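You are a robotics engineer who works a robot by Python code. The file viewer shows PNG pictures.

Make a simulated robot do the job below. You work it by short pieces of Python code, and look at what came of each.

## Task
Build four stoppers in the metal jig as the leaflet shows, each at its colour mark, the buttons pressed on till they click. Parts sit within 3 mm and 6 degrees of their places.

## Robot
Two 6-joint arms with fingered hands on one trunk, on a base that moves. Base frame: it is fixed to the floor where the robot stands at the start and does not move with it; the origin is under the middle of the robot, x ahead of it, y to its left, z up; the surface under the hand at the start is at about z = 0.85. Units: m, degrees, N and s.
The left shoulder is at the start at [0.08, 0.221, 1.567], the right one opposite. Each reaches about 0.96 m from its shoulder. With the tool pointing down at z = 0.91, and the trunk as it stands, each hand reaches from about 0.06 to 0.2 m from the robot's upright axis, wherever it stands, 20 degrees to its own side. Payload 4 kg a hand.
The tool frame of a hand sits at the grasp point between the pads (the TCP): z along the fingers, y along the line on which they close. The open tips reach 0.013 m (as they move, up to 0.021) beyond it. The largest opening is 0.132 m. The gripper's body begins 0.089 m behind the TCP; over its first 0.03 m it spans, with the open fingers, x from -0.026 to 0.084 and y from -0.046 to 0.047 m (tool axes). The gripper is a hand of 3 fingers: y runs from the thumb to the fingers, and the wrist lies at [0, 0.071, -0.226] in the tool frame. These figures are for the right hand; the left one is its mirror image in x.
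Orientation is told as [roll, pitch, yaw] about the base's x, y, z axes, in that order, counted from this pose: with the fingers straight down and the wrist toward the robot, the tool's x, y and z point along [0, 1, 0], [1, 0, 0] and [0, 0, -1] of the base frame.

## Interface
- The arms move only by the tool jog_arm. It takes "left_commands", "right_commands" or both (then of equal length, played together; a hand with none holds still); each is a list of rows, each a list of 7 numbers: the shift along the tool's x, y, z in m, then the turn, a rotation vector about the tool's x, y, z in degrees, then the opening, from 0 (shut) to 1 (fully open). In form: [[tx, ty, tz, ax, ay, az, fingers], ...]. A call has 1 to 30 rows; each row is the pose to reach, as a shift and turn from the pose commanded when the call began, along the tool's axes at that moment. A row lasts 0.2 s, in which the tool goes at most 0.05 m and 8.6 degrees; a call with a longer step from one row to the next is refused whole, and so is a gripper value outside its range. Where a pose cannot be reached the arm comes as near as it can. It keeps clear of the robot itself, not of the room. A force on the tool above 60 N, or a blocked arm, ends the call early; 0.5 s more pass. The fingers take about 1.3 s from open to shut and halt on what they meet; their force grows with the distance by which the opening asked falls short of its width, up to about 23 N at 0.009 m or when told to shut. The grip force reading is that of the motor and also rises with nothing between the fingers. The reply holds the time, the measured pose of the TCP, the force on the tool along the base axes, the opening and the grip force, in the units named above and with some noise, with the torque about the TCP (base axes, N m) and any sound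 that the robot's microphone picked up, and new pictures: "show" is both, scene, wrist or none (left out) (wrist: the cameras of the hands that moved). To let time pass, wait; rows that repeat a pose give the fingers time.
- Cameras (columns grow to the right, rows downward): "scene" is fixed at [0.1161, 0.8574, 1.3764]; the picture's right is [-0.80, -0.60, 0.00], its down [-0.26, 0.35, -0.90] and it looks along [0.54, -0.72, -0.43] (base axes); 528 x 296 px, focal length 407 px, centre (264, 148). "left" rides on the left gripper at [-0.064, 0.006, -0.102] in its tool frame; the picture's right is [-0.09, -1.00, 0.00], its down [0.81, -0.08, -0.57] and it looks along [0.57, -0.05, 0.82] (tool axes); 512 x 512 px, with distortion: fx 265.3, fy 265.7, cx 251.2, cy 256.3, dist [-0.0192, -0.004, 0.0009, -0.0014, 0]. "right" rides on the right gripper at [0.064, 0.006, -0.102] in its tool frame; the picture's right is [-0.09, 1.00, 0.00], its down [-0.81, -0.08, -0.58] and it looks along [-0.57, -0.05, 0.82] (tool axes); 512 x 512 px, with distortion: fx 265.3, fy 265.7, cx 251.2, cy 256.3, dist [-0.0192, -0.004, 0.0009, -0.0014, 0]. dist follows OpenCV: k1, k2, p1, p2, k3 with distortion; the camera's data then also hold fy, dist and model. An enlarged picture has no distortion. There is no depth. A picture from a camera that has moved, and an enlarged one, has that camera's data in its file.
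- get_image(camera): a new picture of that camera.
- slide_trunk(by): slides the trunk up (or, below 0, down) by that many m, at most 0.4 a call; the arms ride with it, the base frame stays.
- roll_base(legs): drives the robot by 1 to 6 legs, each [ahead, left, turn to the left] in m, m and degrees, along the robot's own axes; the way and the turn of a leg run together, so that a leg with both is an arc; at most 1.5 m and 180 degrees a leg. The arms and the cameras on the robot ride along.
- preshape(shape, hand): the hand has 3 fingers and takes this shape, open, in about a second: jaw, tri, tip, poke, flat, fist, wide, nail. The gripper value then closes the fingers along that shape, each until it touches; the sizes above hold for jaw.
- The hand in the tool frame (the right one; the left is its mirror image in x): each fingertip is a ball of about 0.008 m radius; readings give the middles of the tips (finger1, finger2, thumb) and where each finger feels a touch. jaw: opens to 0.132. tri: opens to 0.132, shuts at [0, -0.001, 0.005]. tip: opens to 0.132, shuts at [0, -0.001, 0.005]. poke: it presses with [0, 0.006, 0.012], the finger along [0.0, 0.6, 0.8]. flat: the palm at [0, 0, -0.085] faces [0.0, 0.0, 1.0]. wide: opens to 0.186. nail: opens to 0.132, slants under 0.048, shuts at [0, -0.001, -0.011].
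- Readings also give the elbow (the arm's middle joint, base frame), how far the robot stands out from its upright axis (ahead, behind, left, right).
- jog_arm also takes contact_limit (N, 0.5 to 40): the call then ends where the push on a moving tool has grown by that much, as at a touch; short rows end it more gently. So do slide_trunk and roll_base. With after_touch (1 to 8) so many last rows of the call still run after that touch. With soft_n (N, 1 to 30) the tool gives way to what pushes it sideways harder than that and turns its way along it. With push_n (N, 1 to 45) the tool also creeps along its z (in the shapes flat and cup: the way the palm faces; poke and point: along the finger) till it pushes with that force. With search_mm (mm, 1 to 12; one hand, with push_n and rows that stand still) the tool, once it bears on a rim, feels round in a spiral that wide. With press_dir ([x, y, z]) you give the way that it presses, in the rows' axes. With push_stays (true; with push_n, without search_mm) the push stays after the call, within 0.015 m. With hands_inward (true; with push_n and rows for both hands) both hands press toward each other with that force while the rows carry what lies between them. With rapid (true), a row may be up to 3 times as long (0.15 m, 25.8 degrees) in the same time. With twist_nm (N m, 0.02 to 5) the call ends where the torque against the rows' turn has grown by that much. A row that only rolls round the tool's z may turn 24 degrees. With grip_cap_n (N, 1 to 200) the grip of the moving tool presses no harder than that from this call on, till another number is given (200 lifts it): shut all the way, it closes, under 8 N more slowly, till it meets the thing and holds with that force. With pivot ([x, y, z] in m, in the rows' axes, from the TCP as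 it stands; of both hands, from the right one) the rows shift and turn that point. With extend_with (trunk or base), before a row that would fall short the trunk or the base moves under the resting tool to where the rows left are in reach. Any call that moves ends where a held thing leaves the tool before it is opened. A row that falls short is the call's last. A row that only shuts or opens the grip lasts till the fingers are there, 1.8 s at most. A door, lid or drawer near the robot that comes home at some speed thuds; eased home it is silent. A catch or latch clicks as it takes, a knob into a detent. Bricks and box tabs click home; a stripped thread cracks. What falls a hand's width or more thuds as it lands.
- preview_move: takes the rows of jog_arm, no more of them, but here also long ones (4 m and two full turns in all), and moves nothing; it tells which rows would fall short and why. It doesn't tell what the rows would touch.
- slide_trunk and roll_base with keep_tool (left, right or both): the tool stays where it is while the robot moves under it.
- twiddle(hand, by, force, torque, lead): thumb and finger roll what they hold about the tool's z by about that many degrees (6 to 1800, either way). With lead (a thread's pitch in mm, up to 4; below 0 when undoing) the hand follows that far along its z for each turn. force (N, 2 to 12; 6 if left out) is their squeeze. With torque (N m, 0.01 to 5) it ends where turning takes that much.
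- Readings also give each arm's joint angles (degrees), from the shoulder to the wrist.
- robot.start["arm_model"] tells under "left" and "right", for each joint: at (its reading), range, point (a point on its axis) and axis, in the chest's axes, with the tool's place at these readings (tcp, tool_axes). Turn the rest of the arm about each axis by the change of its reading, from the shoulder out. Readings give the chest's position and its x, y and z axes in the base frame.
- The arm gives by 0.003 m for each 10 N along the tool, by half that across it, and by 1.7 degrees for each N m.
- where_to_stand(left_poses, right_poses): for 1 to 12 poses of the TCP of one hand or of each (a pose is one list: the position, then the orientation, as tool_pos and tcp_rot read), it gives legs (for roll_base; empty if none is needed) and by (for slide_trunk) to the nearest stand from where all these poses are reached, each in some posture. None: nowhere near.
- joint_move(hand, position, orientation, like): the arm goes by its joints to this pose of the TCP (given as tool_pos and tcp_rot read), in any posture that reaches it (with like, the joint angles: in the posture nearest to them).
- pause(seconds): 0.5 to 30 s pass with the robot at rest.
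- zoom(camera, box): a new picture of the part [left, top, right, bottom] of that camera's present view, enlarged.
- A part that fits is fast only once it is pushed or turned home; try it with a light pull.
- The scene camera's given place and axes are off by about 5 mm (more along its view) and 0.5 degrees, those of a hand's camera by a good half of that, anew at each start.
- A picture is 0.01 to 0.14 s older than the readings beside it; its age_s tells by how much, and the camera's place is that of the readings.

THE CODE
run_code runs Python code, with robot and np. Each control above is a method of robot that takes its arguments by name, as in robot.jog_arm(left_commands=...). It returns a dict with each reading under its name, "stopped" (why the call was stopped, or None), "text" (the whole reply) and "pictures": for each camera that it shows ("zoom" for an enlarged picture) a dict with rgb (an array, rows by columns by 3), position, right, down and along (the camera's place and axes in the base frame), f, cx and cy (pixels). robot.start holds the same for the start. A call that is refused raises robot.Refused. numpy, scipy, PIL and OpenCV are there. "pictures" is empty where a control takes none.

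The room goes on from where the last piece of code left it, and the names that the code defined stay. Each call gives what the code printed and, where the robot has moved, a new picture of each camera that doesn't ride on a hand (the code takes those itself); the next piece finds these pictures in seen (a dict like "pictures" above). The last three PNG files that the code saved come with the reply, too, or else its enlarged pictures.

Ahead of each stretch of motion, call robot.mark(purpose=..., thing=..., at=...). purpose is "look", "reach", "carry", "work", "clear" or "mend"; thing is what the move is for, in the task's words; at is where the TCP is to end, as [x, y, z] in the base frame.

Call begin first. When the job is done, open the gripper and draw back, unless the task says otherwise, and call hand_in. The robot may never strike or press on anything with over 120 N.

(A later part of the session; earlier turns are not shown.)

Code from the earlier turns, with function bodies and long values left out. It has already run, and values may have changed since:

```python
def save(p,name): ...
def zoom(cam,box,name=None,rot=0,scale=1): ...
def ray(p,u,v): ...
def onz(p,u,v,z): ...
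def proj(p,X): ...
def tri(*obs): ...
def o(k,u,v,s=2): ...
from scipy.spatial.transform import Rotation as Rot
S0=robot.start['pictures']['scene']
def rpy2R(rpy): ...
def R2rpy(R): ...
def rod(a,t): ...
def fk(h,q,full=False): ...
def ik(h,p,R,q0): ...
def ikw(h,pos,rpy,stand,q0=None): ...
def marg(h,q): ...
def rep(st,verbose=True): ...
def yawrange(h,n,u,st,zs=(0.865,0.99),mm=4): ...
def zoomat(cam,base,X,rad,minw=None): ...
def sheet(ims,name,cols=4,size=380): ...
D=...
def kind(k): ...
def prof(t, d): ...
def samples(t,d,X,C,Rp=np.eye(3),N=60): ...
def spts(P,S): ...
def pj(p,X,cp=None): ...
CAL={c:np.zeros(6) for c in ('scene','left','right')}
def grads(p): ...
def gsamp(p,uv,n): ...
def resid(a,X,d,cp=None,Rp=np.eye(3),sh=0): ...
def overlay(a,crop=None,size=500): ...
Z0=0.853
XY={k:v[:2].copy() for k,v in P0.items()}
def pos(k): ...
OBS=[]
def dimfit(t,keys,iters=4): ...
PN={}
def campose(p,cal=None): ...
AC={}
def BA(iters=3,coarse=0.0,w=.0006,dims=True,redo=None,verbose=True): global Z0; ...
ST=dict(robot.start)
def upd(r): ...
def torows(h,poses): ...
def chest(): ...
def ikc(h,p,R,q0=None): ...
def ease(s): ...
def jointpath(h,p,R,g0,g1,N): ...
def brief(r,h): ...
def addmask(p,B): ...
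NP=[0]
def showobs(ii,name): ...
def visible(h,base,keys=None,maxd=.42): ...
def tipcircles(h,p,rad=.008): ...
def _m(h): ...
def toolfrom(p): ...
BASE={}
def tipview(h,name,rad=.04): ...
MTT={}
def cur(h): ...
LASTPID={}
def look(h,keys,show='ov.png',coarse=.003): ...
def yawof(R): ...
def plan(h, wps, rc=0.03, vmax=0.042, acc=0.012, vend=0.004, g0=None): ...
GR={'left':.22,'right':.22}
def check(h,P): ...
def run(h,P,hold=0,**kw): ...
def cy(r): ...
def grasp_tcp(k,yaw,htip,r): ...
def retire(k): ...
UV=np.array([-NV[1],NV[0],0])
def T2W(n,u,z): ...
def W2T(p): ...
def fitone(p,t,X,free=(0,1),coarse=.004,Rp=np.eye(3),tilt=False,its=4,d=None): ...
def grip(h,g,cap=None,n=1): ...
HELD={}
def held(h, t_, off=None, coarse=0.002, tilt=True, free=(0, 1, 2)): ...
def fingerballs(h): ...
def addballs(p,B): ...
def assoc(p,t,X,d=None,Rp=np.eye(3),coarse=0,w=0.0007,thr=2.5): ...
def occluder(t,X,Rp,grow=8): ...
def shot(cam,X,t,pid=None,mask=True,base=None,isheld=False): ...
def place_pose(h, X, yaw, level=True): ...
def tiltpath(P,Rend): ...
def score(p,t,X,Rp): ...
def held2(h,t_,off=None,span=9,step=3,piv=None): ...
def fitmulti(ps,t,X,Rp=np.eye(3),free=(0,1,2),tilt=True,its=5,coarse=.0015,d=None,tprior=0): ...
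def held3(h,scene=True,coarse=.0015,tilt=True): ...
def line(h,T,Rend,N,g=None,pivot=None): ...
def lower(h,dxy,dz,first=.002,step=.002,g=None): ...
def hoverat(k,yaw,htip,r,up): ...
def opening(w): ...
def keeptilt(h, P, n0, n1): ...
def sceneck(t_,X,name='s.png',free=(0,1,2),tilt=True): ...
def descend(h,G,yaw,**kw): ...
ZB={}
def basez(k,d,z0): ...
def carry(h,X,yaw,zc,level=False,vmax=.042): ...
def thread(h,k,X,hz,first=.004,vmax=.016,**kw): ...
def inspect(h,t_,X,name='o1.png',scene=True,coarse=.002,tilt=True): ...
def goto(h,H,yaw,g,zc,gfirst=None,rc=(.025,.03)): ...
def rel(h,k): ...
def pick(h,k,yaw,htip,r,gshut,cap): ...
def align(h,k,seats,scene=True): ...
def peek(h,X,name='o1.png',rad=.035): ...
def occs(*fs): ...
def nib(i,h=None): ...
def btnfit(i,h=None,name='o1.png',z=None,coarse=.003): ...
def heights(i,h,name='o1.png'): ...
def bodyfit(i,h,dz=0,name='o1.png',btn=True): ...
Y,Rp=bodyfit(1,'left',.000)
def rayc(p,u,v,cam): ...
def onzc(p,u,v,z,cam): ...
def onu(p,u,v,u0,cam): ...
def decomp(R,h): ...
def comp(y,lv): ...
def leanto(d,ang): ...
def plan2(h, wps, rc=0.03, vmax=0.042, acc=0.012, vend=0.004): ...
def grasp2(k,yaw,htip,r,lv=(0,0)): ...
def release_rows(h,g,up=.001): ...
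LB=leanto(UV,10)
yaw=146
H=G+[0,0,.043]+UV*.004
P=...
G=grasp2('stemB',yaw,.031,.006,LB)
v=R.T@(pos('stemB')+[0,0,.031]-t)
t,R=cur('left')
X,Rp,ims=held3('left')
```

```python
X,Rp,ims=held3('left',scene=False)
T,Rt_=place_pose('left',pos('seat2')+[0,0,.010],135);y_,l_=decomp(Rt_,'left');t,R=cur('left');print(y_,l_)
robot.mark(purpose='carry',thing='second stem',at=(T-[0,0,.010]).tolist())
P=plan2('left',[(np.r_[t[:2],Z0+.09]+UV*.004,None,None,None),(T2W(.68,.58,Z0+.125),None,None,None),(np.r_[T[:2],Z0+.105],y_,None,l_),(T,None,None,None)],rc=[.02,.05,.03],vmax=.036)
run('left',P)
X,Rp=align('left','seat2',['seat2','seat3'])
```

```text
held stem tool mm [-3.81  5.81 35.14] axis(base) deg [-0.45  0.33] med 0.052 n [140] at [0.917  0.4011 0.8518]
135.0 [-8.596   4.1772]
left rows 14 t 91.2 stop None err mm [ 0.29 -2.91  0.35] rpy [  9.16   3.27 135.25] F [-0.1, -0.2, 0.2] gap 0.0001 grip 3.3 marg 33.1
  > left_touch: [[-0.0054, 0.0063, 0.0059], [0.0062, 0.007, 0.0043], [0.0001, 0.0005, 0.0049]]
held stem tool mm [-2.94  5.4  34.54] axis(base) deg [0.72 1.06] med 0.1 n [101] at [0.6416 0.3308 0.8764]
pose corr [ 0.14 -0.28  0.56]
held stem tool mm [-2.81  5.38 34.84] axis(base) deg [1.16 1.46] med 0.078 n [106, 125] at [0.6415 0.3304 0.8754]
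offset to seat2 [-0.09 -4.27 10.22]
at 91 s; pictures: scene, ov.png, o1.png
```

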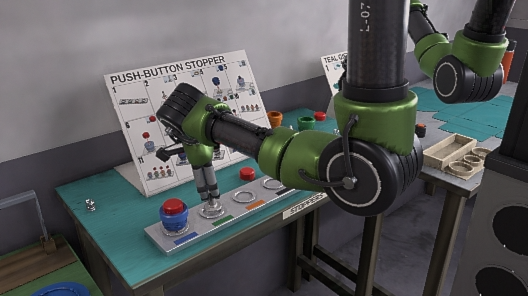

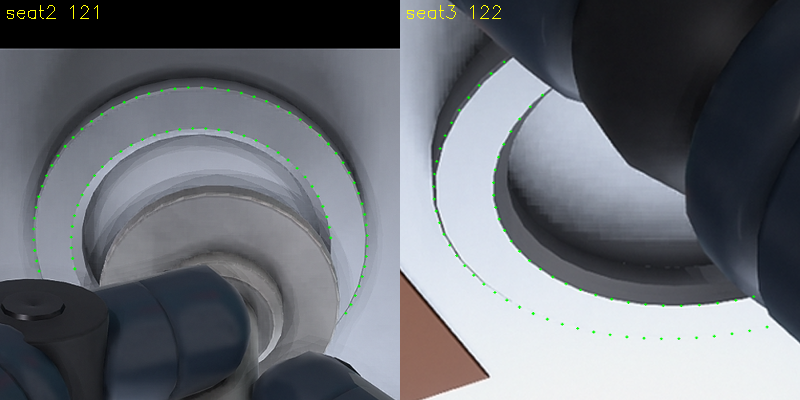

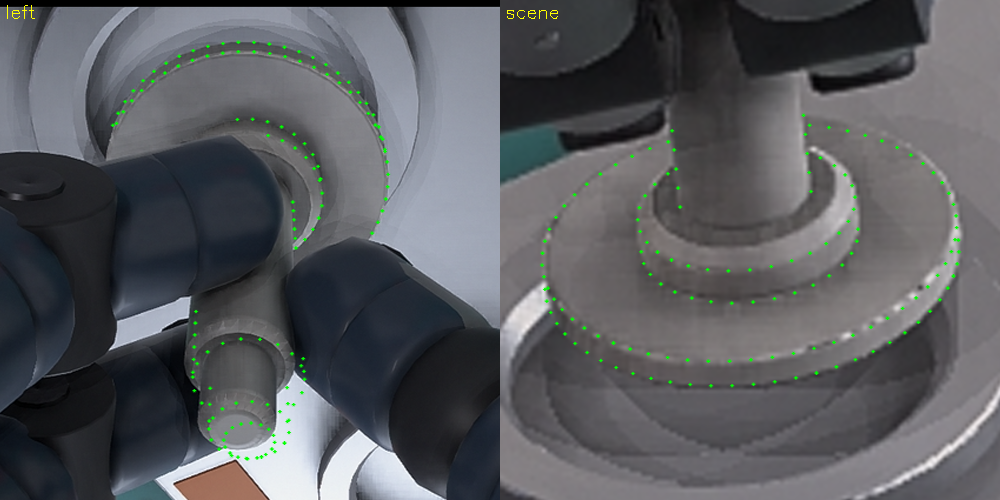

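```python
def held3(h,scene=True,coarse=.0015,tilt=True,multi=None):
    t,R=cur(h);t_,off,Rt=HELD[h]
    pid=LASTPID[h][0] if LASTPID.get(h,(0,0))[1]==ST['time_s'] else None
    if multi is None: multi=(t_=='stem')
    X=t+R@off;HELD[h]=None;ps=[shot(h,X+[0,0,.006*(t_=='stem')],t_,pid,base=BASE[h])]
    if scene and pid:
        p=shot('scene',X,t_,'scene0',base=S0);addballs(p,fingerballs(h));ps.append(p)
    ax=R@Rt[:,2];v=np.cross([0,0,1],ax);Rp=Rot.from_rotvec(v).as_matrix()
    X,Rp,A,med=fitmulti(ps,t_,X,Rp,coarse=coarse,tilt=tilt)
    if multi:
        best=(sum(score(p,t_,X,Rp) for p in ps),X,Rp,A,med);X0,Rp0=X,Rp
        for rad,n in((2,6),(4.5,10)):
            for a in np.arange(n)*2*np.pi/n:
                try: o_=fitmulti(ps,t_,X0,Rot.from_rotvec([rad*np.cos(a),rad*np.sin(a),0],degrees=True).as_matrix()@Rp0,coarse=0,its=3)
                except Exception: continue
                s=sum(score(p,t_,o_[0],o_[1]) for p in ps)
                if s>best[0]: best=(s,)+o_
        _,X,Rp,A,med=best
    HELD[h]=(t_,R.T@(X-t),R.T@Rp)
    print('held',t_,'tool mm',(HELD[h][1]*1000).round(2),'axis(base) deg',np.degrees(Rp[:2,2]).round(2),'med',round(med,3),'n',[len(a['S']) for a in A],'at',X)
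    return X,Rp,[(a['p']['cam'],overlay(a)) for a in A]
def align(h,k,seats,scene=True,tilt=True):
    held3(h,scene=False,multi=False,tilt=tilt)
    look(h,seats)
    X,Rp,ims=held3(h,scene=scene,tilt=tilt);sheet(ims,'o1.png',2,500);print('offset to',k,((X-pos(k))*1000).round(2));return X,Rp
def upright(h,X,Rp,k,hz,N=2):
    # turn about the held part's base so it stands upright, and centre it hz above k
    t,R=cur(h);v=np.cross(Rp[:,2],[0,0,1]);dR=Rot.from_rotvec(v).as_matrix()
    return run(h,line(h,pos(k)+[0,0,hz]+dR@(t-X),dR@R,N))
X,Rp,ims=held3('left');sheet(ims,'o2.png',2,500)
upright('left',X,Rp,'seat2',.0055)
X,Rp=align('left','seat2',['seat2','seat3'])
```

```text
held stem tool mm [-2.56  5.25 34.71] axis(base) deg [1.46 4.1 ] med 0.063 n [126, 125] at [0.6415 0.3302 0.8755]
left rows 2 t 92.1 stop None err mm [-0.3   0.56  0.64] rpy [  5.4    1.38 135.16] F [-0.4, 0.5, -0.5] gap 0.0001 grip 3.4 marg 36.2
  > left_touch: [[-0.006, 0.007, 0.0059], [0.0063, 0.0072, 0.0044], [0.0003, 0.0003, 0.0053]]
held stem tool mm [-2.18  5.22 35.97] axis(base) deg [-0.75 -0.59] med 0.102 n [126] at [0.6409 0.3348 0.8701]
pose corr [ 0.95 -0.65  0.58]
held stem tool mm [-2.4   5.25 35.12] axis(base) deg [-0.18 -0.12] med 0.054 n [122, 128] at [0.642  0.3344 0.87  ]
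offset to seat2 [ 0.32 -0.22  4.87]
at 92 s; pictures: scene, o2.png, ov.png, o1.png
```

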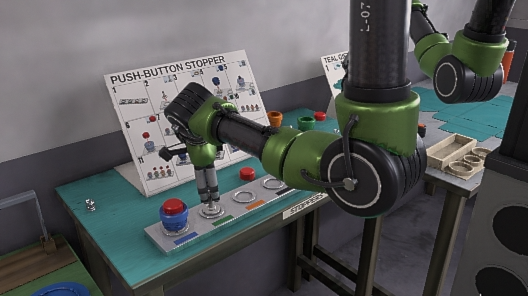

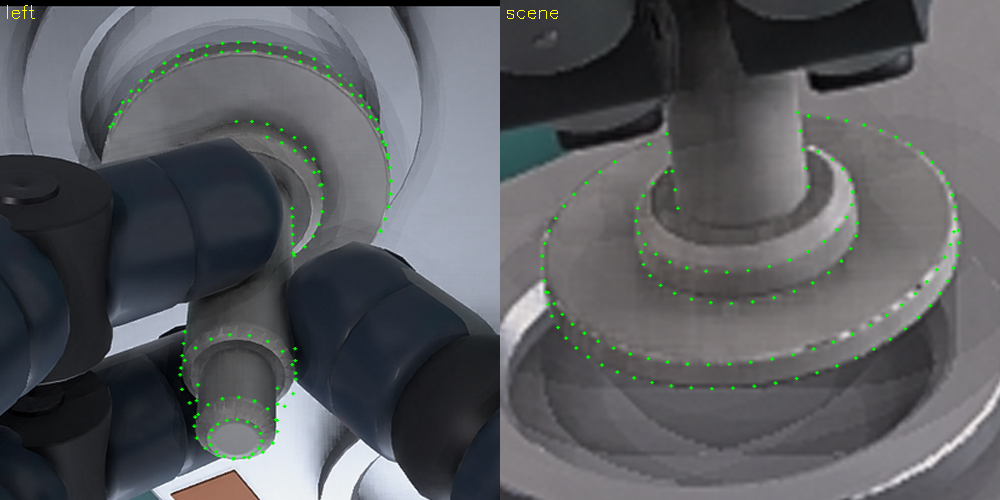

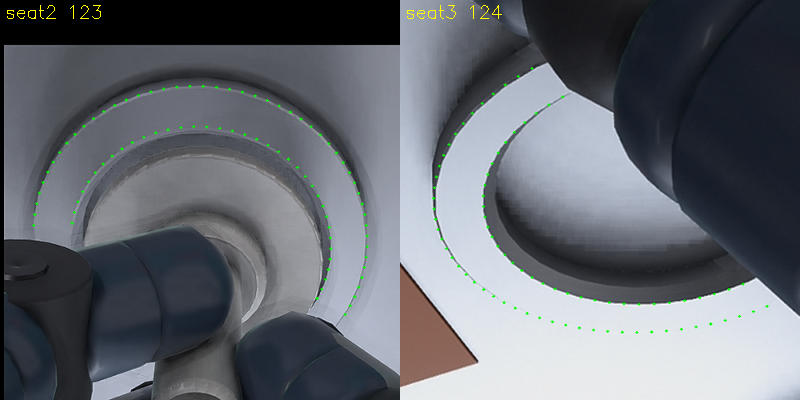

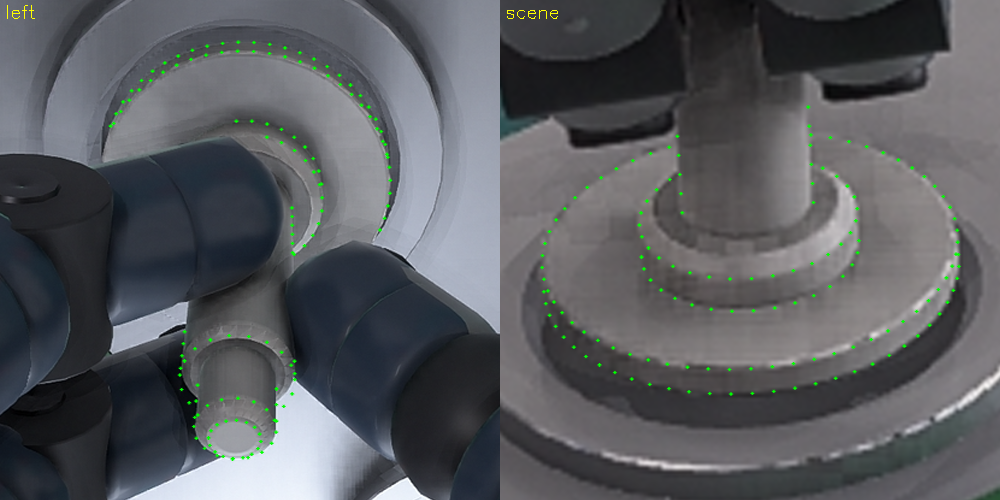

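```python
def seatstem(h,k,X,seats):
    e=X-pos(k);run(h,lower(h,-e[:2]*.8,e[2]+.0006,first=.0015,step=.0015),contact_limit=2.5)
    return align(h,k,seats)
X,Rp=seatstem('left','seat2',X,['seat2','seat3'])
```

```text
left rows 4 t 93.4 stop None err mm [-0.02  0.89  0.8 ] rpy [  5.28   1.49 135.22] F [0.6, 0.2, -0.1] gap 0.0001 grip 3.1 marg 36.3
  > left_touch: [[-0.0053, 0.0066, 0.006], [0.006, 0.0068, 0.005], [-0.0001, 0.0007, 0.0043]]
held stem tool mm [-1.96  5.2  36.67] axis(base) deg [-1.18 -0.8 ] med 0.077 n [122] at [0.6414 0.335  0.8638]
pose corr [0.27 0.74 0.77]
held stem tool mm [-2.21  5.3  35.16] axis(base) deg [-0.33 -0.1 ] med 0.064 n [122, 114] at [0.6411 0.3344 0.8649]
offset to seat2 [-0.52 -0.33  0.05]
at 93 s; pictures: scene, ov.png, o1.png
```

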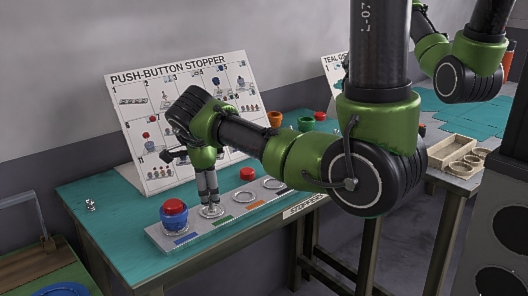

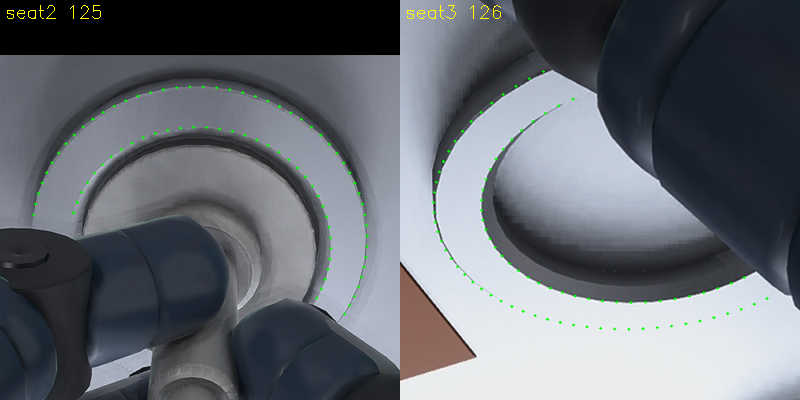

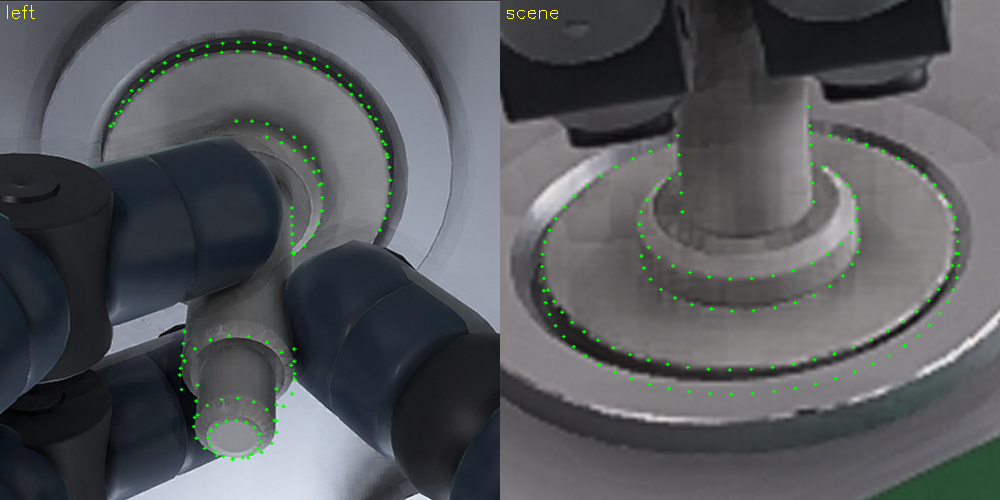

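```python
def run2(PL_,PR_,dl=0,dr=0,**kw):
    st={h:cur(h)+(GR[h],) for h in('left','right')}
    PL_=[st['left']]*dl+list(PL_);PR_=[st['right']]*dr+list(PR_);N=max(len(PL_),len(PR_))
    PL_+=[PL_[-1]]*(N-len(PL_));PR_+=[PR_[-1]]*(N-len(PR_));cs=[check('left',PL_),check('right',PR_)]
    if any(c[1]>.001 or c[0]<1 for c in cs): raise Exception('reach '+str(cs))
    r=upd(robot.jog_arm(left_commands=torows('left',PL_),right_commands=torows('right',PR_),**kw))
    for h,P,c in(('left',PL_,cs[0]),('right',PR_,cs[1])):
        GR[h]=P[-1][2];t,R=cur(h);print(h,'rows',N,'t',ST['time_s'],'stop',r['stopped'],'err mm',((t-P[-1][0])*1000).round(2),'rpy',R2rpy(R).round(2),'F',ST[h+'_wrist_force'],'gap',ST[h+'_finger_gap'],'marg',c[0])
    for ln in r['text'].split('\n'):
        if any(w in ln.lower() for w in('heard','touch','short','slid')): print('  >',ln)
    return r
ZB['stem2']=0;XY['stem2']=X[:2].copy();t,R=cur('left')
robot.mark(purpose='clear',thing='second stem',at=(t+[0,0,.06]).tolist())
grip('left',.2);HELD['left']=None
HL=grasp2('springL2',130,.016,.009)+[0,0,.06]
PL_=plan2('left',[(np.r_[t[:2],Z0+.125],None,.225,None),(np.r_[HL[:2],Z0+.115],130,None,[0,0]),(HL,None,None,None)],rc=[.025,.03])
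yaw=-127;G=grasp2('stemD',yaw,.031,.006);H=G+[0,0,.043]
PR_=plan2('right',[(H+[0,0,.04],yaw,None,[0,0]),(H,None,None,None)],rc=.03)
robot.mark(purpose='reach',thing='third stem',at=G.tolist())
run2(PL_,PR_)
look('right',['stemD','ring1'][:1]+['seat4']);rel('right','stemD');save(BASE['right'],'r.png')
sheet([('stem2',sceneck('stem',pos('stem2'),free=(0,1)))],'s.png',1,500)
```

```text
left t 94.4 stop None F [0.4, 0.0, 0.1] gap 0.0264 grip 0.1 tips [[-0.0118, 0.0205, 0.0049], [0.0119, 0.0211, 0.005], [-0.0002, -0.0215, 0.0032]]
left rows 13 t 98.0 stop None err mm [-0.1  -0.94 -1.03] rpy [  0.09   0.01 130.26] F [-1.3, 0.6, -0.4] gap 0.029 marg 31.3
right rows 13 t 98.0 stop None err mm [ 1.44  1.79 -0.47] rpy [  -0.01   -0.05 -127.04] F [-0.2, -0.4, -0.6] gap 0.0286 marg 16.6
pose corr [ 2.22  1.34 -2.92]
stemD in tool mm [-1.97  1.15 82.4 ]
scene fit stem [-0.21  0.07  0.  ] [ 0.1 -0.1] 0.085
at 98 s; pictures: scene, ov.png, r.png, s.png
```

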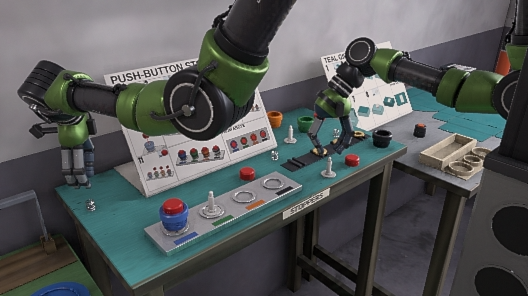

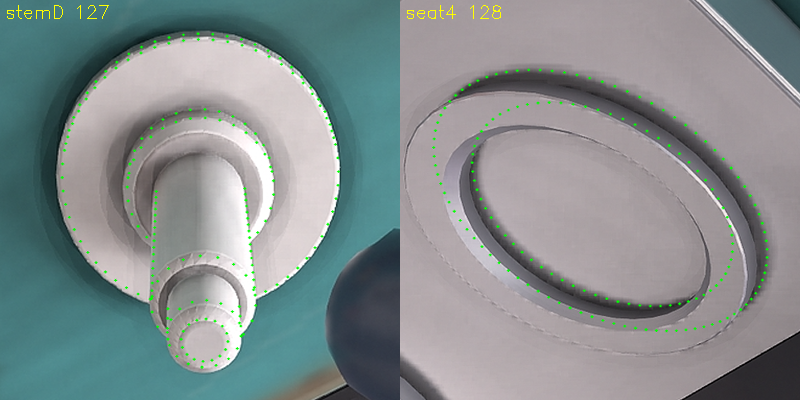

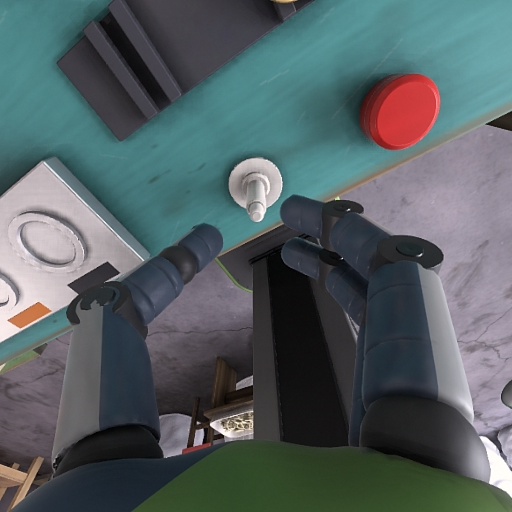

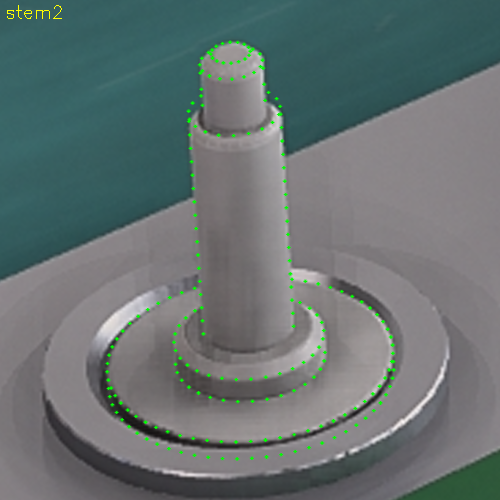

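```python
def drop(n0):
    while len(OBS)>n0:
        k,p,pid=OBS.pop();AC.pop(len(OBS),None);PN.pop(pid,None)
drop(127);BA(2,verbose=False,dims=False,redo=999)
b=robot.get_image(camera='right')['pictures']['right']
for k in('stemD','btnR1'):
    p=shot('right',pos(k),kind(k),None,base=b);Y,Rp,A,med=fitmulti([p],kind(k),pos(k),tilt=False,coarse=.006);print(k,((Y-pos(k))*1000).round(2),med)
n0=look('right',['stemD','btnR1'],show=None,coarse=.005)
pid=OBS[-1][2];OBS.append(('seat4',shot('right',pos('seat4'),'seat',pid,base=b),pid))
for i in range(3): BA(2,redo=n0,verbose=False,dims=False)
sd=BA(2,dims=False);showobs(range(n0,len(OBS)),'ov.png');print({k:(v[:3]*1000).round(1) for k,v in PN.items() if k.startswith('right')});rel('right','stemD')
```

```text
stemD [2.34 2.64 0.  ] 0.050957487233563636
btnR1 [ 2.41  2.61 -0.15] 0.07140874317275167
pose corr [ 2.27 -0.05 -0.09]
scene [ 3.57 -1.85 -3.35] [-0.32  0.16 -0.16] sd [0.74 1.06 0.74] [0.02 0.04 0.02]
left [-0.11 -0.3   3.63] [ 0.02  0.39 -0.4 ] sd [0.35 0.77 0.91] [0.02 0.03 0.04]
right [-0.06 -0.53 -4.14] [-0.1  -0.04 -0.02] sd [0.39 0.79 0.99] [0.04 0.04 0.04]
Z0 0.8506 [0.0012] {'s_R': 18.89, 's_h': 3.07, 's_cr': 9.88, 's_ch': 6.58, 's_r': 5.96, 's_sh': 41.97, 's_nr': 4.06, 's_H': 50.9, 'r_R': 18.89, 'r_r': 10.41, 'r_t': 3.48, 'r_z': 10.1, 'b_R': 28.84, 'b_c': 2.01, 'b_r': 20.05, 'b_ci': 1.21, 'b_H': 40.29, 'b_f': 25.32, 'b_lr': 23.0, 'k_R': 19.39, 'k_c': 3.28, 'k_H': 20.66, 'p_R': 9.07, 'p_w': 1.7, 'p_H': 20.4, 'j_R': 26.82, 'j_rt': 20.98, 'j_rb': 19.0, 'j_h': 3.0, 'j_z': 14.1}
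worst [('springR2', 'scene0', 0.36), ('springL1_1', 'scene0', 0.3), ('springL2', 'scene0', 0.28), ('springL2', 'left31', 0.24), ('ring2', 'scene0', 0.21), ('springL1_1', 'left0', 0.21)] median 0.07
{'right0': array([-1.3,  0.7, -0.1]), 'right2': array([-0.6, -0. ,  0.5]), 'right4': array([-0.4, -0.6, -0.4]), 'right37': array([ 2.3, -0.1, -0.1])}
stemD in tool mm [ 0.09  1.65 78.28]
at 98 s; pictures: ov.png
```

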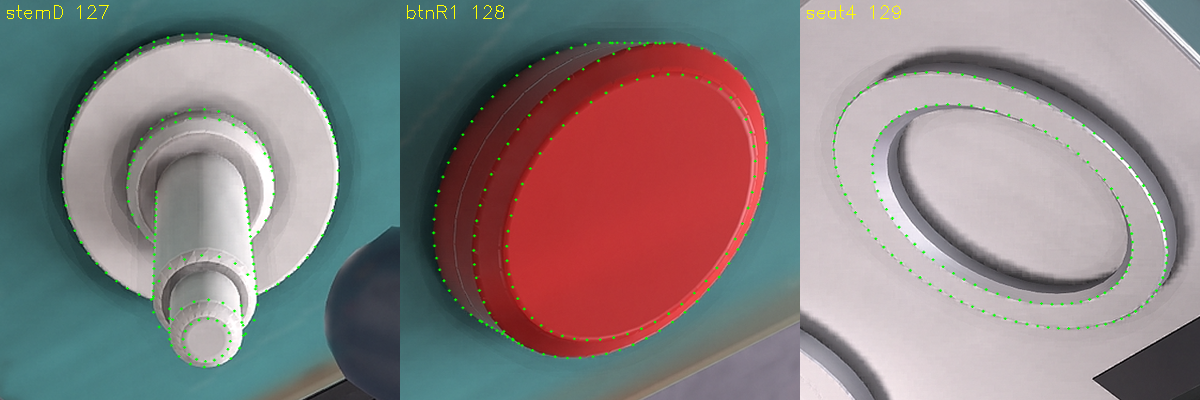

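```python
PSIG=np.r_[[.0011]*3,[np.radians(.07)]*3]
def look(h,keys,show='ov.png',coarse=.003):
    base=robot.get_image(camera=h)['pictures'][h];NP[0]+=1;pid=h+str(NP[0]);n0=len(OBS)
    prev=LASTPID.get(h)
    PN[pid]=PN.get(prev[0],np.zeros(6))*(1 if prev[1]==ST['time_s'] else (.7 if h=='right' else .3))
    LASTPID[h]=(pid,ST['time_s'])
    for k in keys:
        p=shot(h,pos(k),kind(k),pid,base=base)
        if p is not None: OBS.append((k,p,pid))
    BA(2,coarse=coarse,redo=n0,verbose=False,dims=False);BA(1,coarse=.001,redo=n0,verbose=False,dims=False);BA(1,redo=n0,verbose=False,dims=False)
    if show: showobs(range(n0,len(OBS)),show)
    meds=[round(float(np.median(np.abs(resid(AC[i],pos(OBS[i][0]),D)))),2) if len(AC[i]['S'])>5 else None for i in range(n0,len(OBS))]
    print('pose corr',(PN[pid][:3]*1000).round(2),'fit',meds);return n0
def cur(h):
    b=robot.get_image(camera=h)['pictures'][h];b['cam']=h;BASE[h]=b
    t,R=toolfrom(b);pid=LASTPID.get(h);f=0
    if pid and pid[0] in PN: f=1 if pid[1]==ST['time_s'] else (.7 if h=='right' else .3)
    C,M=campose(b,CAL[h]+(f*PN[pid[0]] if f else 0))
    return C-R@MTT[h],R
def held3(h,scene=True,coarse=.0015,tilt=True,multi=None):
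    t,R=cur(h);t_,off,Rt=HELD[h];lp=LASTPID[h]
    if lp[1]==ST['time_s']: pid=lp[0]
    else: pid='tmp';PN['tmp']=PN[lp[0]]*(.7 if h=='right' else .3);scene=False
    if multi is None: multi=(t_=='stem')
    X=t+R@off;HELD[h]=None;ps=[shot(h,X+[0,0,.006*(t_=='stem')],t_,pid,base=BASE[h])]
    if scene:
        p=shot('scene',X,t_,'scene0',base=S0);addballs(p,fingerballs(h));ps.append(p)
    ax=R@Rt[:,2];v=np.cross([0,0,1],ax);Rp=Rot.from_rotvec(v).as_matrix()
    X,Rp,A,med=fitmulti(ps,t_,X,Rp,coarse=coarse,tilt=tilt)
    if multi:
        best=(sum(score(p,t_,X,Rp) for p in ps),X,Rp,A,med);X0,Rp0=X,Rp
        for rad,n in((2,6),(4.5,10)):
            for a in np.arange(n)*2*np.pi/n:
                try: o_=fitmulti(ps,t_,X0,Rot.from_rotvec([rad*np.cos(a),rad*np.sin(a),0],degrees=True).as_matrix()@Rp0,coarse=0,its=3)
                except Exception: continue
                s=sum(score(p,t_,o_[0],o_[1]) for p in ps)
                if s>best[0]: best=(s,)+o_
        _,X,Rp,A,med=best
    HELD[h]=(t_,R.T@(X-t),R.T@Rp)
    print('held',t_,'tool mm',(HELD[h][1]*1000).round(2),'axis(base) deg',np.degrees(Rp[:2,2]).round(2),'med',round(med,3),'n',[len(a['S']) for a in A])
    return X,Rp,[(a['p']['cam'],overlay(a)) for a in A]
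BA(2,verbose=False,dims=False,redo=999)
def down(h,k,yaw,htip,r,lv=(0,0),**kw):
    G=grasp2(k,yaw,htip,r,lv);t,R=cur(h)
    return run(h,plan2(h,[(np.r_[G[:2],(G[2]+t[2])/2],None,None,None),(G,yaw,None,lv)],rc=.005,vmax=.014,vend=.002,acc=.008),**kw)
down('right','stemD',yaw,.031,.006)
look('right',['stemD','btnR1']);t,R=cur('right');print(R.T@(pos('stemD')+[0,0,.031]-t)*1000)
```

```text
right rows 5 t 99.6 stop None err mm [-0.84 -0.4   0.04] rpy [  -0.08   -0.03 -127.05] F [1.0, -0.4, -0.7] gap 0.0286 grip 0.1 marg 33.2
pose corr [ 1.38  0.32 -0.59] fit [0.06, 0.09]
[0.4786 1.9319 5.5233]
at 100 s; pictures: scene, ov.png
```

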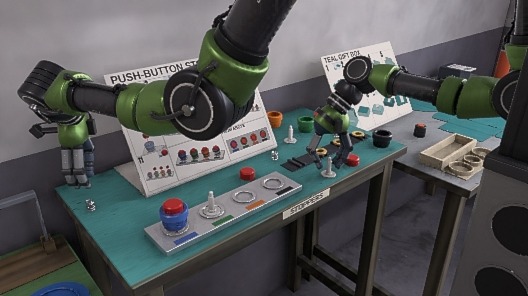

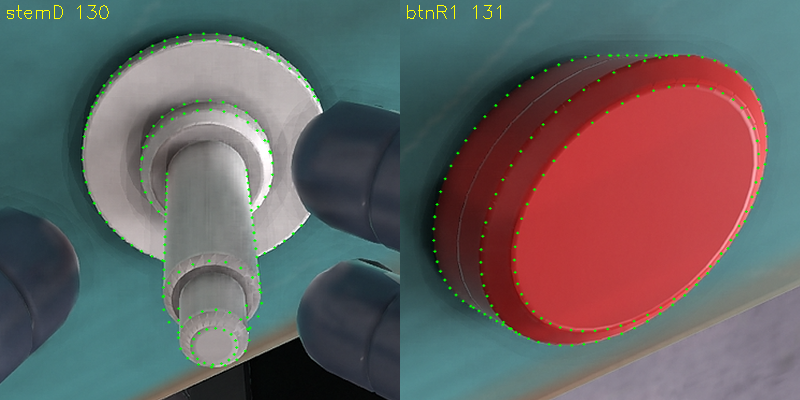

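```python
def takestem(h,k):
    grip(h,0,3.5);t,R=cur(h);HELD[h]=('stem',R.T@(pos(k)-t),R.T)
    X,Rp,ims=held3(h);sheet(ims,'o2.png',1,500);retire(k)
def carry2(h,X,yaw,zc,via=(),vmax=.042,level=True,rc=None):
    T,Rt_=place_pose(h,X,yaw,level);y_,l_=decomp(Rt_,h);t,R=cur(h)
    W=[(np.r_[t[:2],zc],None,None,None)]+list(via)+[(np.r_[T[:2],max(zc,T[2]+.012)],y_,None,l_),(T,None,None,None)]
    return run(h,plan2(h,W,rc=rc or [.025]+[.04]*len(via)+[.02],vmax=vmax))
takestem('right','stemD')
robot.mark(purpose='carry',thing='third stem',at=(pos('seat3')+[0,0,.036]).tolist())
carry2('right',pos('seat3')+[0,0,.011],-122,Z0+.085,vmax=.036)
X,Rp=align('right','seat3',['seat3','stem2','seat4'])
```

```text
right t 101.2 stop None F [0.6, 0.1, -0.1] gap 0.0011 grip 2.7 tips [[0.0127, 0.0094, 0.0046], [-0.0118, 0.0088, 0.0059], [0.0005, -0.0086, 0.004]]
  > right_touch: [[0.0066, 0.0063, 0.0047], [-0.0052, 0.006, 0.0039], [0.0004, -0.0015, 0.004]]
held stem tool mm [-0.03  2.37 35.43] axis(base) deg [ 0.43 -1.89] med 0.108 n [120]
right rows 12 t 104.8 stop None err mm [ 0.09 -0.24  1.47] rpy [   1.52   -1.27 -122.08] F [0.2, -0.9, 0.3] gap 0.0011 grip 3.3 marg 24.6
  > right_touch: [[0.006, 0.0072, 0.0049], [-0.004, 0.0066, 0.0046], [0.0017, -0.002, 0.0041]]
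held stem tool mm [ 0.35  2.18 35.05] axis(base) deg [-1.48  0.22] med 0.08 n [118]
pose corr [1.36 0.41 0.25] fit [0.04, 0.09, 0.12]
held stem tool mm [ 0.13  2.1  35.82] axis(base) deg [-1.76  0.29] med 0.06 n [120, 165]
offset to seat3 [-0.6  -0.33 11.66]
at 105 s; pictures: scene, o2.png, ov.png, o1.png
```

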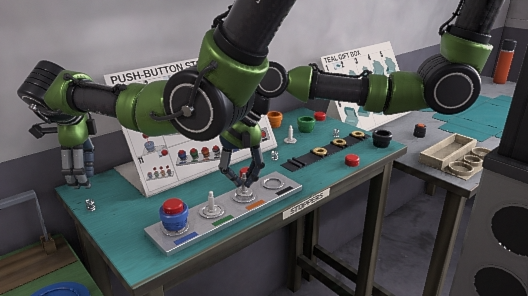

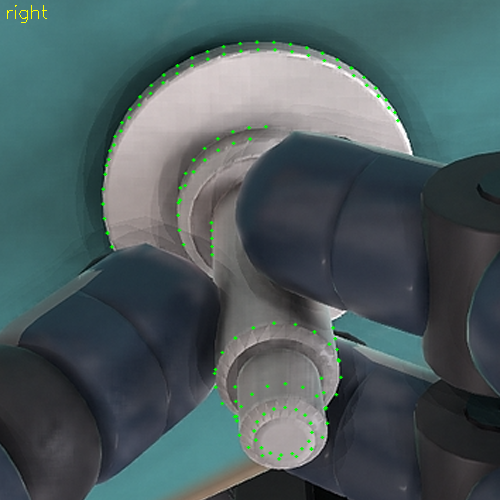

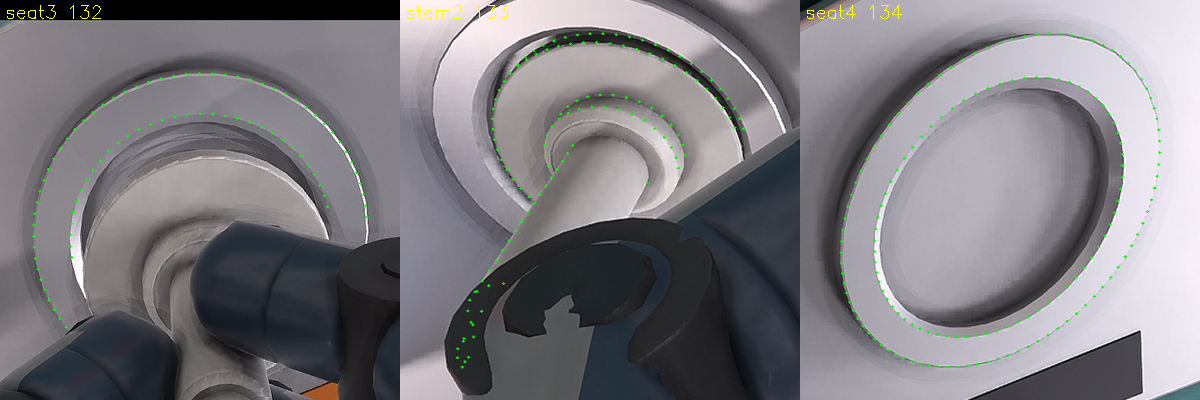

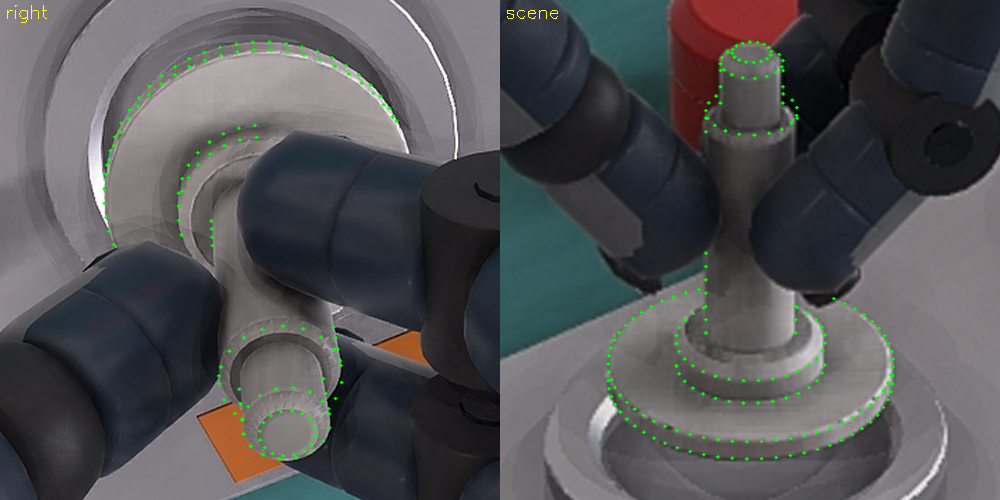

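```python
def setstem(h,k,X,Rp,seats):
    t,R=cur(h);dR=Rot.from_rotvec(np.cross(Rp[:,2],[0,0,1])).as_matrix();T=pos(k)+dR@(t-X);R2=dR@R;e=(X-pos(k))[2]
    P=[(T+[0,0,z],R2,GR[h]) for z in ([max(.0065,e-.004)] if e>.008 else [])+[.0045,.0028,.0011,-.0006]]
    run(h,P,contact_limit=2.5);return align(h,k,seats)
X,Rp=setstem('right','seat3',X,Rp,['seat3','seat4'])
```

```text
right rows 5 t 106.1 stop None err mm [-0.82 -0.81 -0.32] rpy [  -0.03   -1.89 -122.01] F [0.4, 0.3, 0.8] gap 0.0011 grip 3.5 marg 26.0
  > right_touch: [[0.0061, 0.0074, 0.0059], [-0.0051, 0.0063, 0.0054], [0.0004, -0.002, 0.0041]]
held stem tool mm [ 0.02  2.31 35.35] axis(base) deg [ 0.25 -0.05] med 0.085 n [115]
pose corr [-0.5   0.41 -0.37] fit [0.08, 0.11]
held stem tool mm [ 0.03  2.29 35.55] axis(base) deg [0.06 0.06] med 0.052 n [116, 152]
offset to seat3 [ 0.19  0.26 -0.08]
at 106 s; pictures: scene, ov.png, o1.png
```

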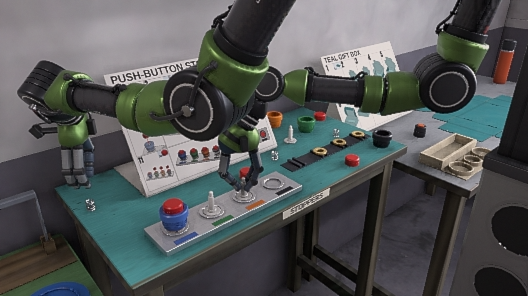

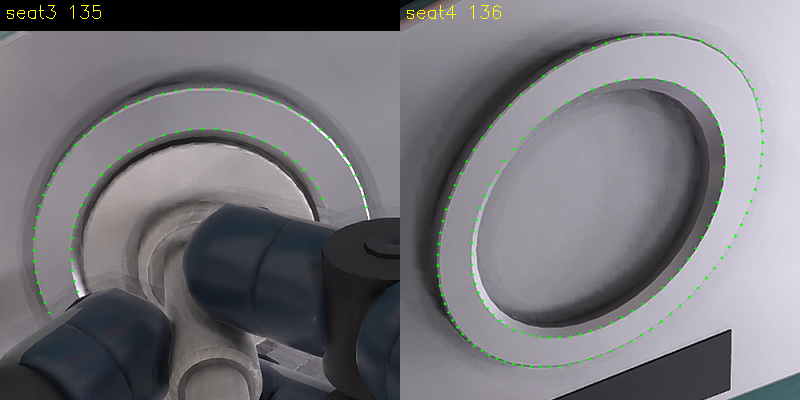

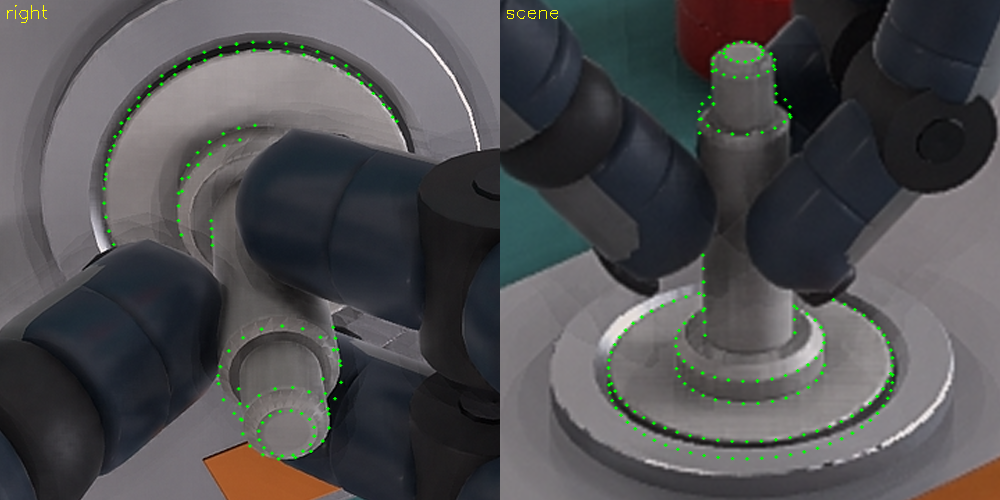

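```python
def goto2(h,H,yaw,g,zc,lv=(0,0),gfirst=None,via=(),rc=None):
    t,R=cur(h);W=[(np.r_[t[:2],zc],None,gfirst,None)]+list(via)+[(np.r_[H[:2],max(zc,H[2]+.012)],yaw,g,lv),(H,None,None,None)]
    return run(h,plan2(h,W,rc=rc or [.022]+[.04]*len(via)+[.025]))
ZB['stem3']=0;XY['stem3']=X[:2].copy();t,R=cur('right')
robot.mark(purpose='clear',thing='third stem',at=(t+[0,0,.05]).tolist())
grip('right',.22);HELD['right']=None
yaw=-160;G=grasp2('stemC',yaw,.031,.006)
robot.mark(purpose='reach',thing='fourth stem',at=G.tolist())
goto2('right',G+[0,0,.043],yaw,None,Z0+.112)
look('right',['stemC','green','springR1'],coarse=.005);rel('right','stemC');save(BASE['right'],'r.png')
sheet([('stem3',sceneck('stem',pos('stem3'),free=(0,1)))],'s.png',1,500)
```

```text
right t 107.1 stop None F [0.4, -0.7, -0.2] gap 0.0296 grip 0.0 tips [[0.0117, 0.0224, 0.005], [-0.0127, 0.0223, 0.0051], [-0.0004, -0.0239, 0.0045]]
right rows 14 t 110.9 stop None err mm [ 0.53  0.45 -1.15] rpy [   0.09   -0.33 -159.67] F [1.0, 0.4, -0.6] gap 0.0298 grip 0.1 marg 22.9
pose corr [ 0.02  0.57 -0.54] fit [0.06, 0.11]
stemC in tool mm [ 0.18  2.73 78.05]
scene fit stem [-0.03  0.62  0.  ] [0.2 0.1] 0.109
at 111 s; pictures: scene, ov.png, r.png, s.png
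```

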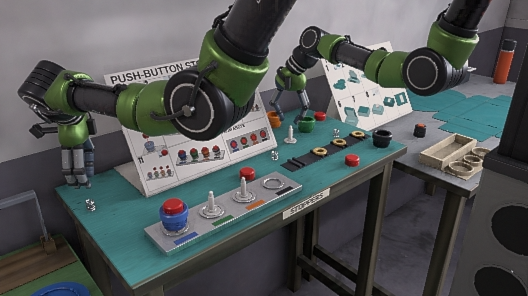

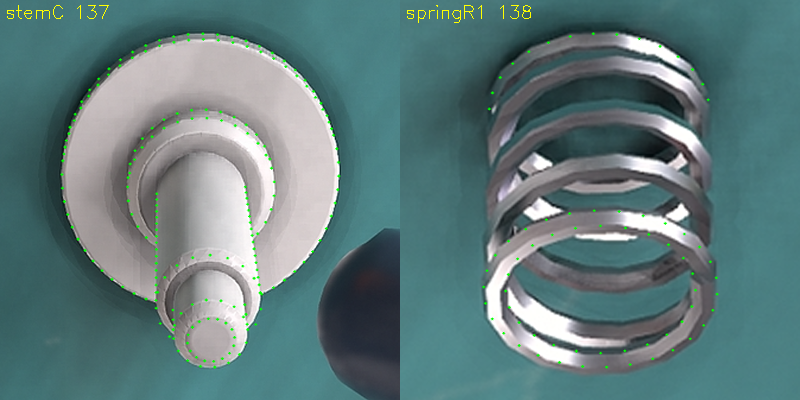

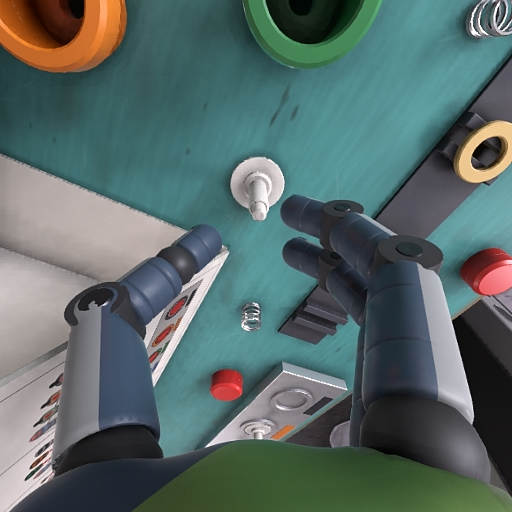

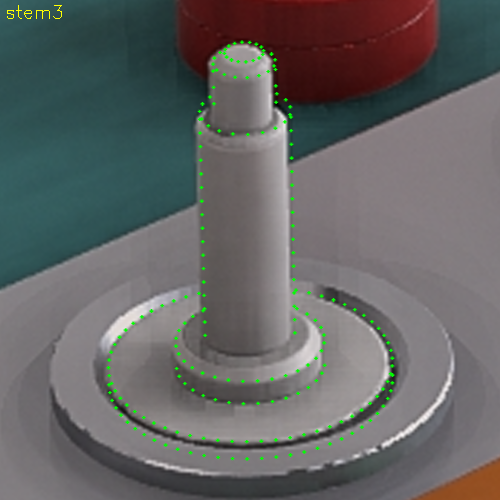

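```python
down('right','stemC',yaw,.031,.006)
look('right',['stemC']);t,R=cur('right');v=R.T@(pos('stemC')+[0,0,.031]-t)*1000;print(v)
assert abs(v[0])<1.8 and abs(v[1]-2.6)<2
takestem('right','stemC')
robot.mark(purpose='carry',thing='fourth stem',at=(pos('seat4')+[0,0,.036]).tolist())
carry2('right',pos('seat4')+[0,0,.011],-135,Z0+.088,via=[(T2W(.645,.10,Z0+.09),None,None,None)],vmax=.036)
X,Rp=align('right','seat4',['seat4','stem3'])
```

```text
right rows 5 t 112.3 stop None err mm [1.24 0.8  0.16] rpy [  -0.12    0.07 -160.14] F [0.2, 0.6, -0.6] gap 0.0298 grip 0.0 marg 31.6
pose corr [ 0.43  0.49 -0.1 ] fit [0.07]
[0.683  3.8753 4.7338]
right t 114.2 stop None F [-0.1, 0.3, -0.2] gap 0.0024 grip 4.0 tips [[0.0128, 0.006, 0.0056], [-0.0121, 0.008, 0.0053], [-0.0006, -0.0103, 0.0034]]
  > right_touch: [[0.0052, 0.0039, 0.0047], [-0.0063, 0.005, 0.0046], [-0.0003, -0.0024, 0.0039]]
held stem tool mm [-0.33  0.7  34.98] axis(base) deg [-1.81  0.39] med 0.078 n [116]
right rows 13 t 117.6 stop None err mm [-0.74  1.43 -0.33] rpy [  -1.02   -1.2  -135.25] F [0.0, 0.0, -0.4] gap 0.0017 grip 3.5 marg 20.2
  > right_touch: [[0.0051, 0.003, 0.005], [-0.0068, 0.005, 0.005], [0.0003, -0.0029, 0.0045]]
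held stem tool mm [-0.26  0.4  35.24] axis(base) deg [-0.28 -0.82] med 0.084 n [111]
pose corr [ 0.51 -0.81 -0.39] fit [0.06, 0.11]
held stem tool mm [-0.11  0.43 34.96] axis(base) deg [-0.18 -0.69] med 0.067 n [113, 161]
offset to seat4 [ 0.34  0.42 10.24]
at 118 s; pictures: scene, o2.png, ov.png, o1.png
```

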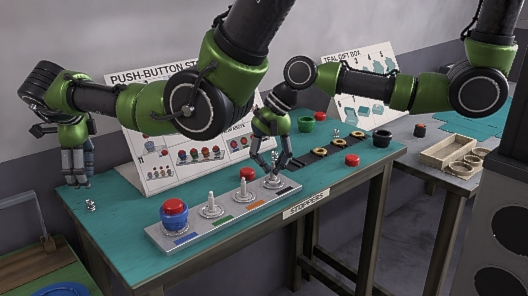

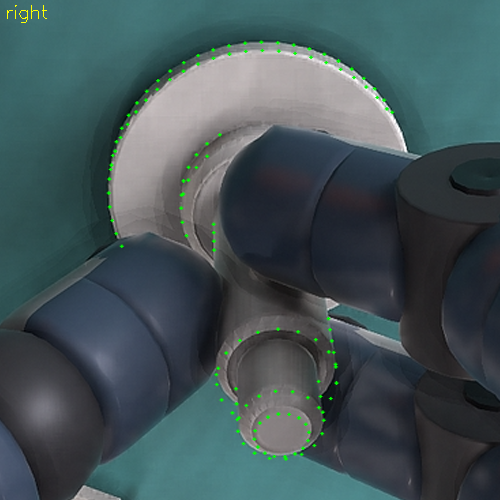

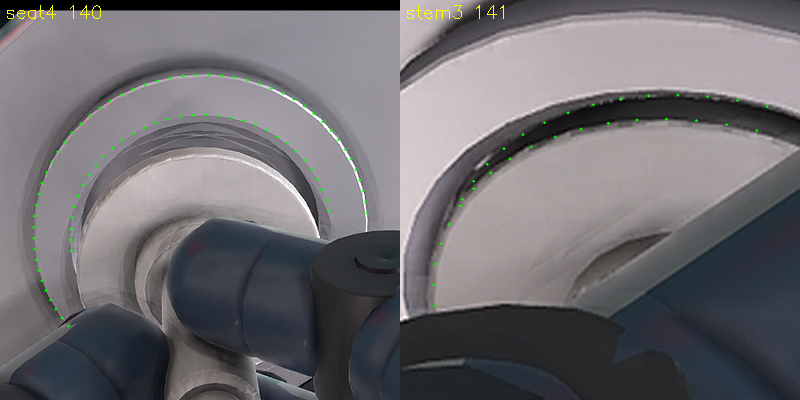

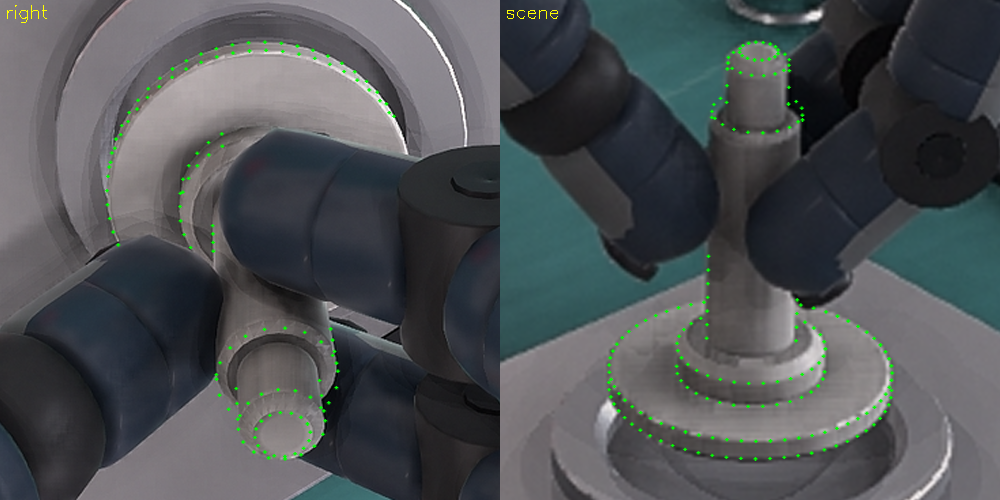

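```python
X,Rp=setstem('right','seat4',X,Rp,['seat4'])
e=X-pos('seat4');assert abs(e[2])<.001 and np.linalg.norm(e[:2])<.0012
ZB['stem4']=0;XY['stem4']=X[:2].copy();t,R=cur('right')
robot.mark(purpose='clear',thing='fourth stem',at=(t+[0,0,.05]).tolist())
grip('right',.22);HELD['right']=None
yaw=-117;G=grasp2('ring2',yaw,.0022,.019)
robot.mark(purpose='reach',thing='second ring',at=G.tolist())
goto2('right',G+[0,0,.026],yaw,opening(.052),Z0+.10)
look('right',['ring2','ring3','btnR1'],coarse=.005);rel('right','ring2');save(BASE['right'],'r.png')
sheet([('stem4',sceneck('stem',pos('stem4'),free=(0,1)))],'o1.png',1,500)
```

```text
right rows 5 t 119.2 stop None err mm [-0.1  -1.12  0.06] rpy [  -0.56   -1.97 -135.3 ] F [-0.9, -0.6, -0.1] gap 0.0017 grip 3.0 marg 21.1
  > right_touch: [[0.006, 0.0042, 0.0052], [-0.0053, 0.0046, 0.0045], [0.0001, -0.0038, 0.0046]]
held stem tool mm [-0.94  0.24 36.19] axis(base) deg [-0.51  0.19] med 0.139 n [108]
pose corr [-0.2  -0.52 -0.7 ] fit [0.06]
held stem tool mm [-0.62  0.25 34.62] axis(base) deg [ 0.53 -0.83] med 0.062 n [116, 173]
offset to seat4 [ 0.31 -0.6   0.19]
right t 120.1 stop None F [0.2, -1.3, 0.0] gap 0.0303 grip 0.1 tips [[0.0117, 0.0219, 0.0045], [-0.0125, 0.0222, 0.0052], [-0.0004, -0.0238, 0.0036]]
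right rows 12 t 123.3 stop None err mm [1.45 0.31 0.44] rpy [  -0.45   -0.03 -116.99] F [-0.2, 0.3, -0.9] gap 0.0517 grip 0.1 marg 19.9
pose corr [ 0.05 -0.03 -0.22] fit [0.03, 0.03, 0.11]
ring2 in tool mm [-0.45  1.65 33.36]
scene fit stem [-0.06  0.4   0.  ] [0.1 0.1] 0.115
at 123 s; pictures: scene, ov.png, r.png, o1.png
```

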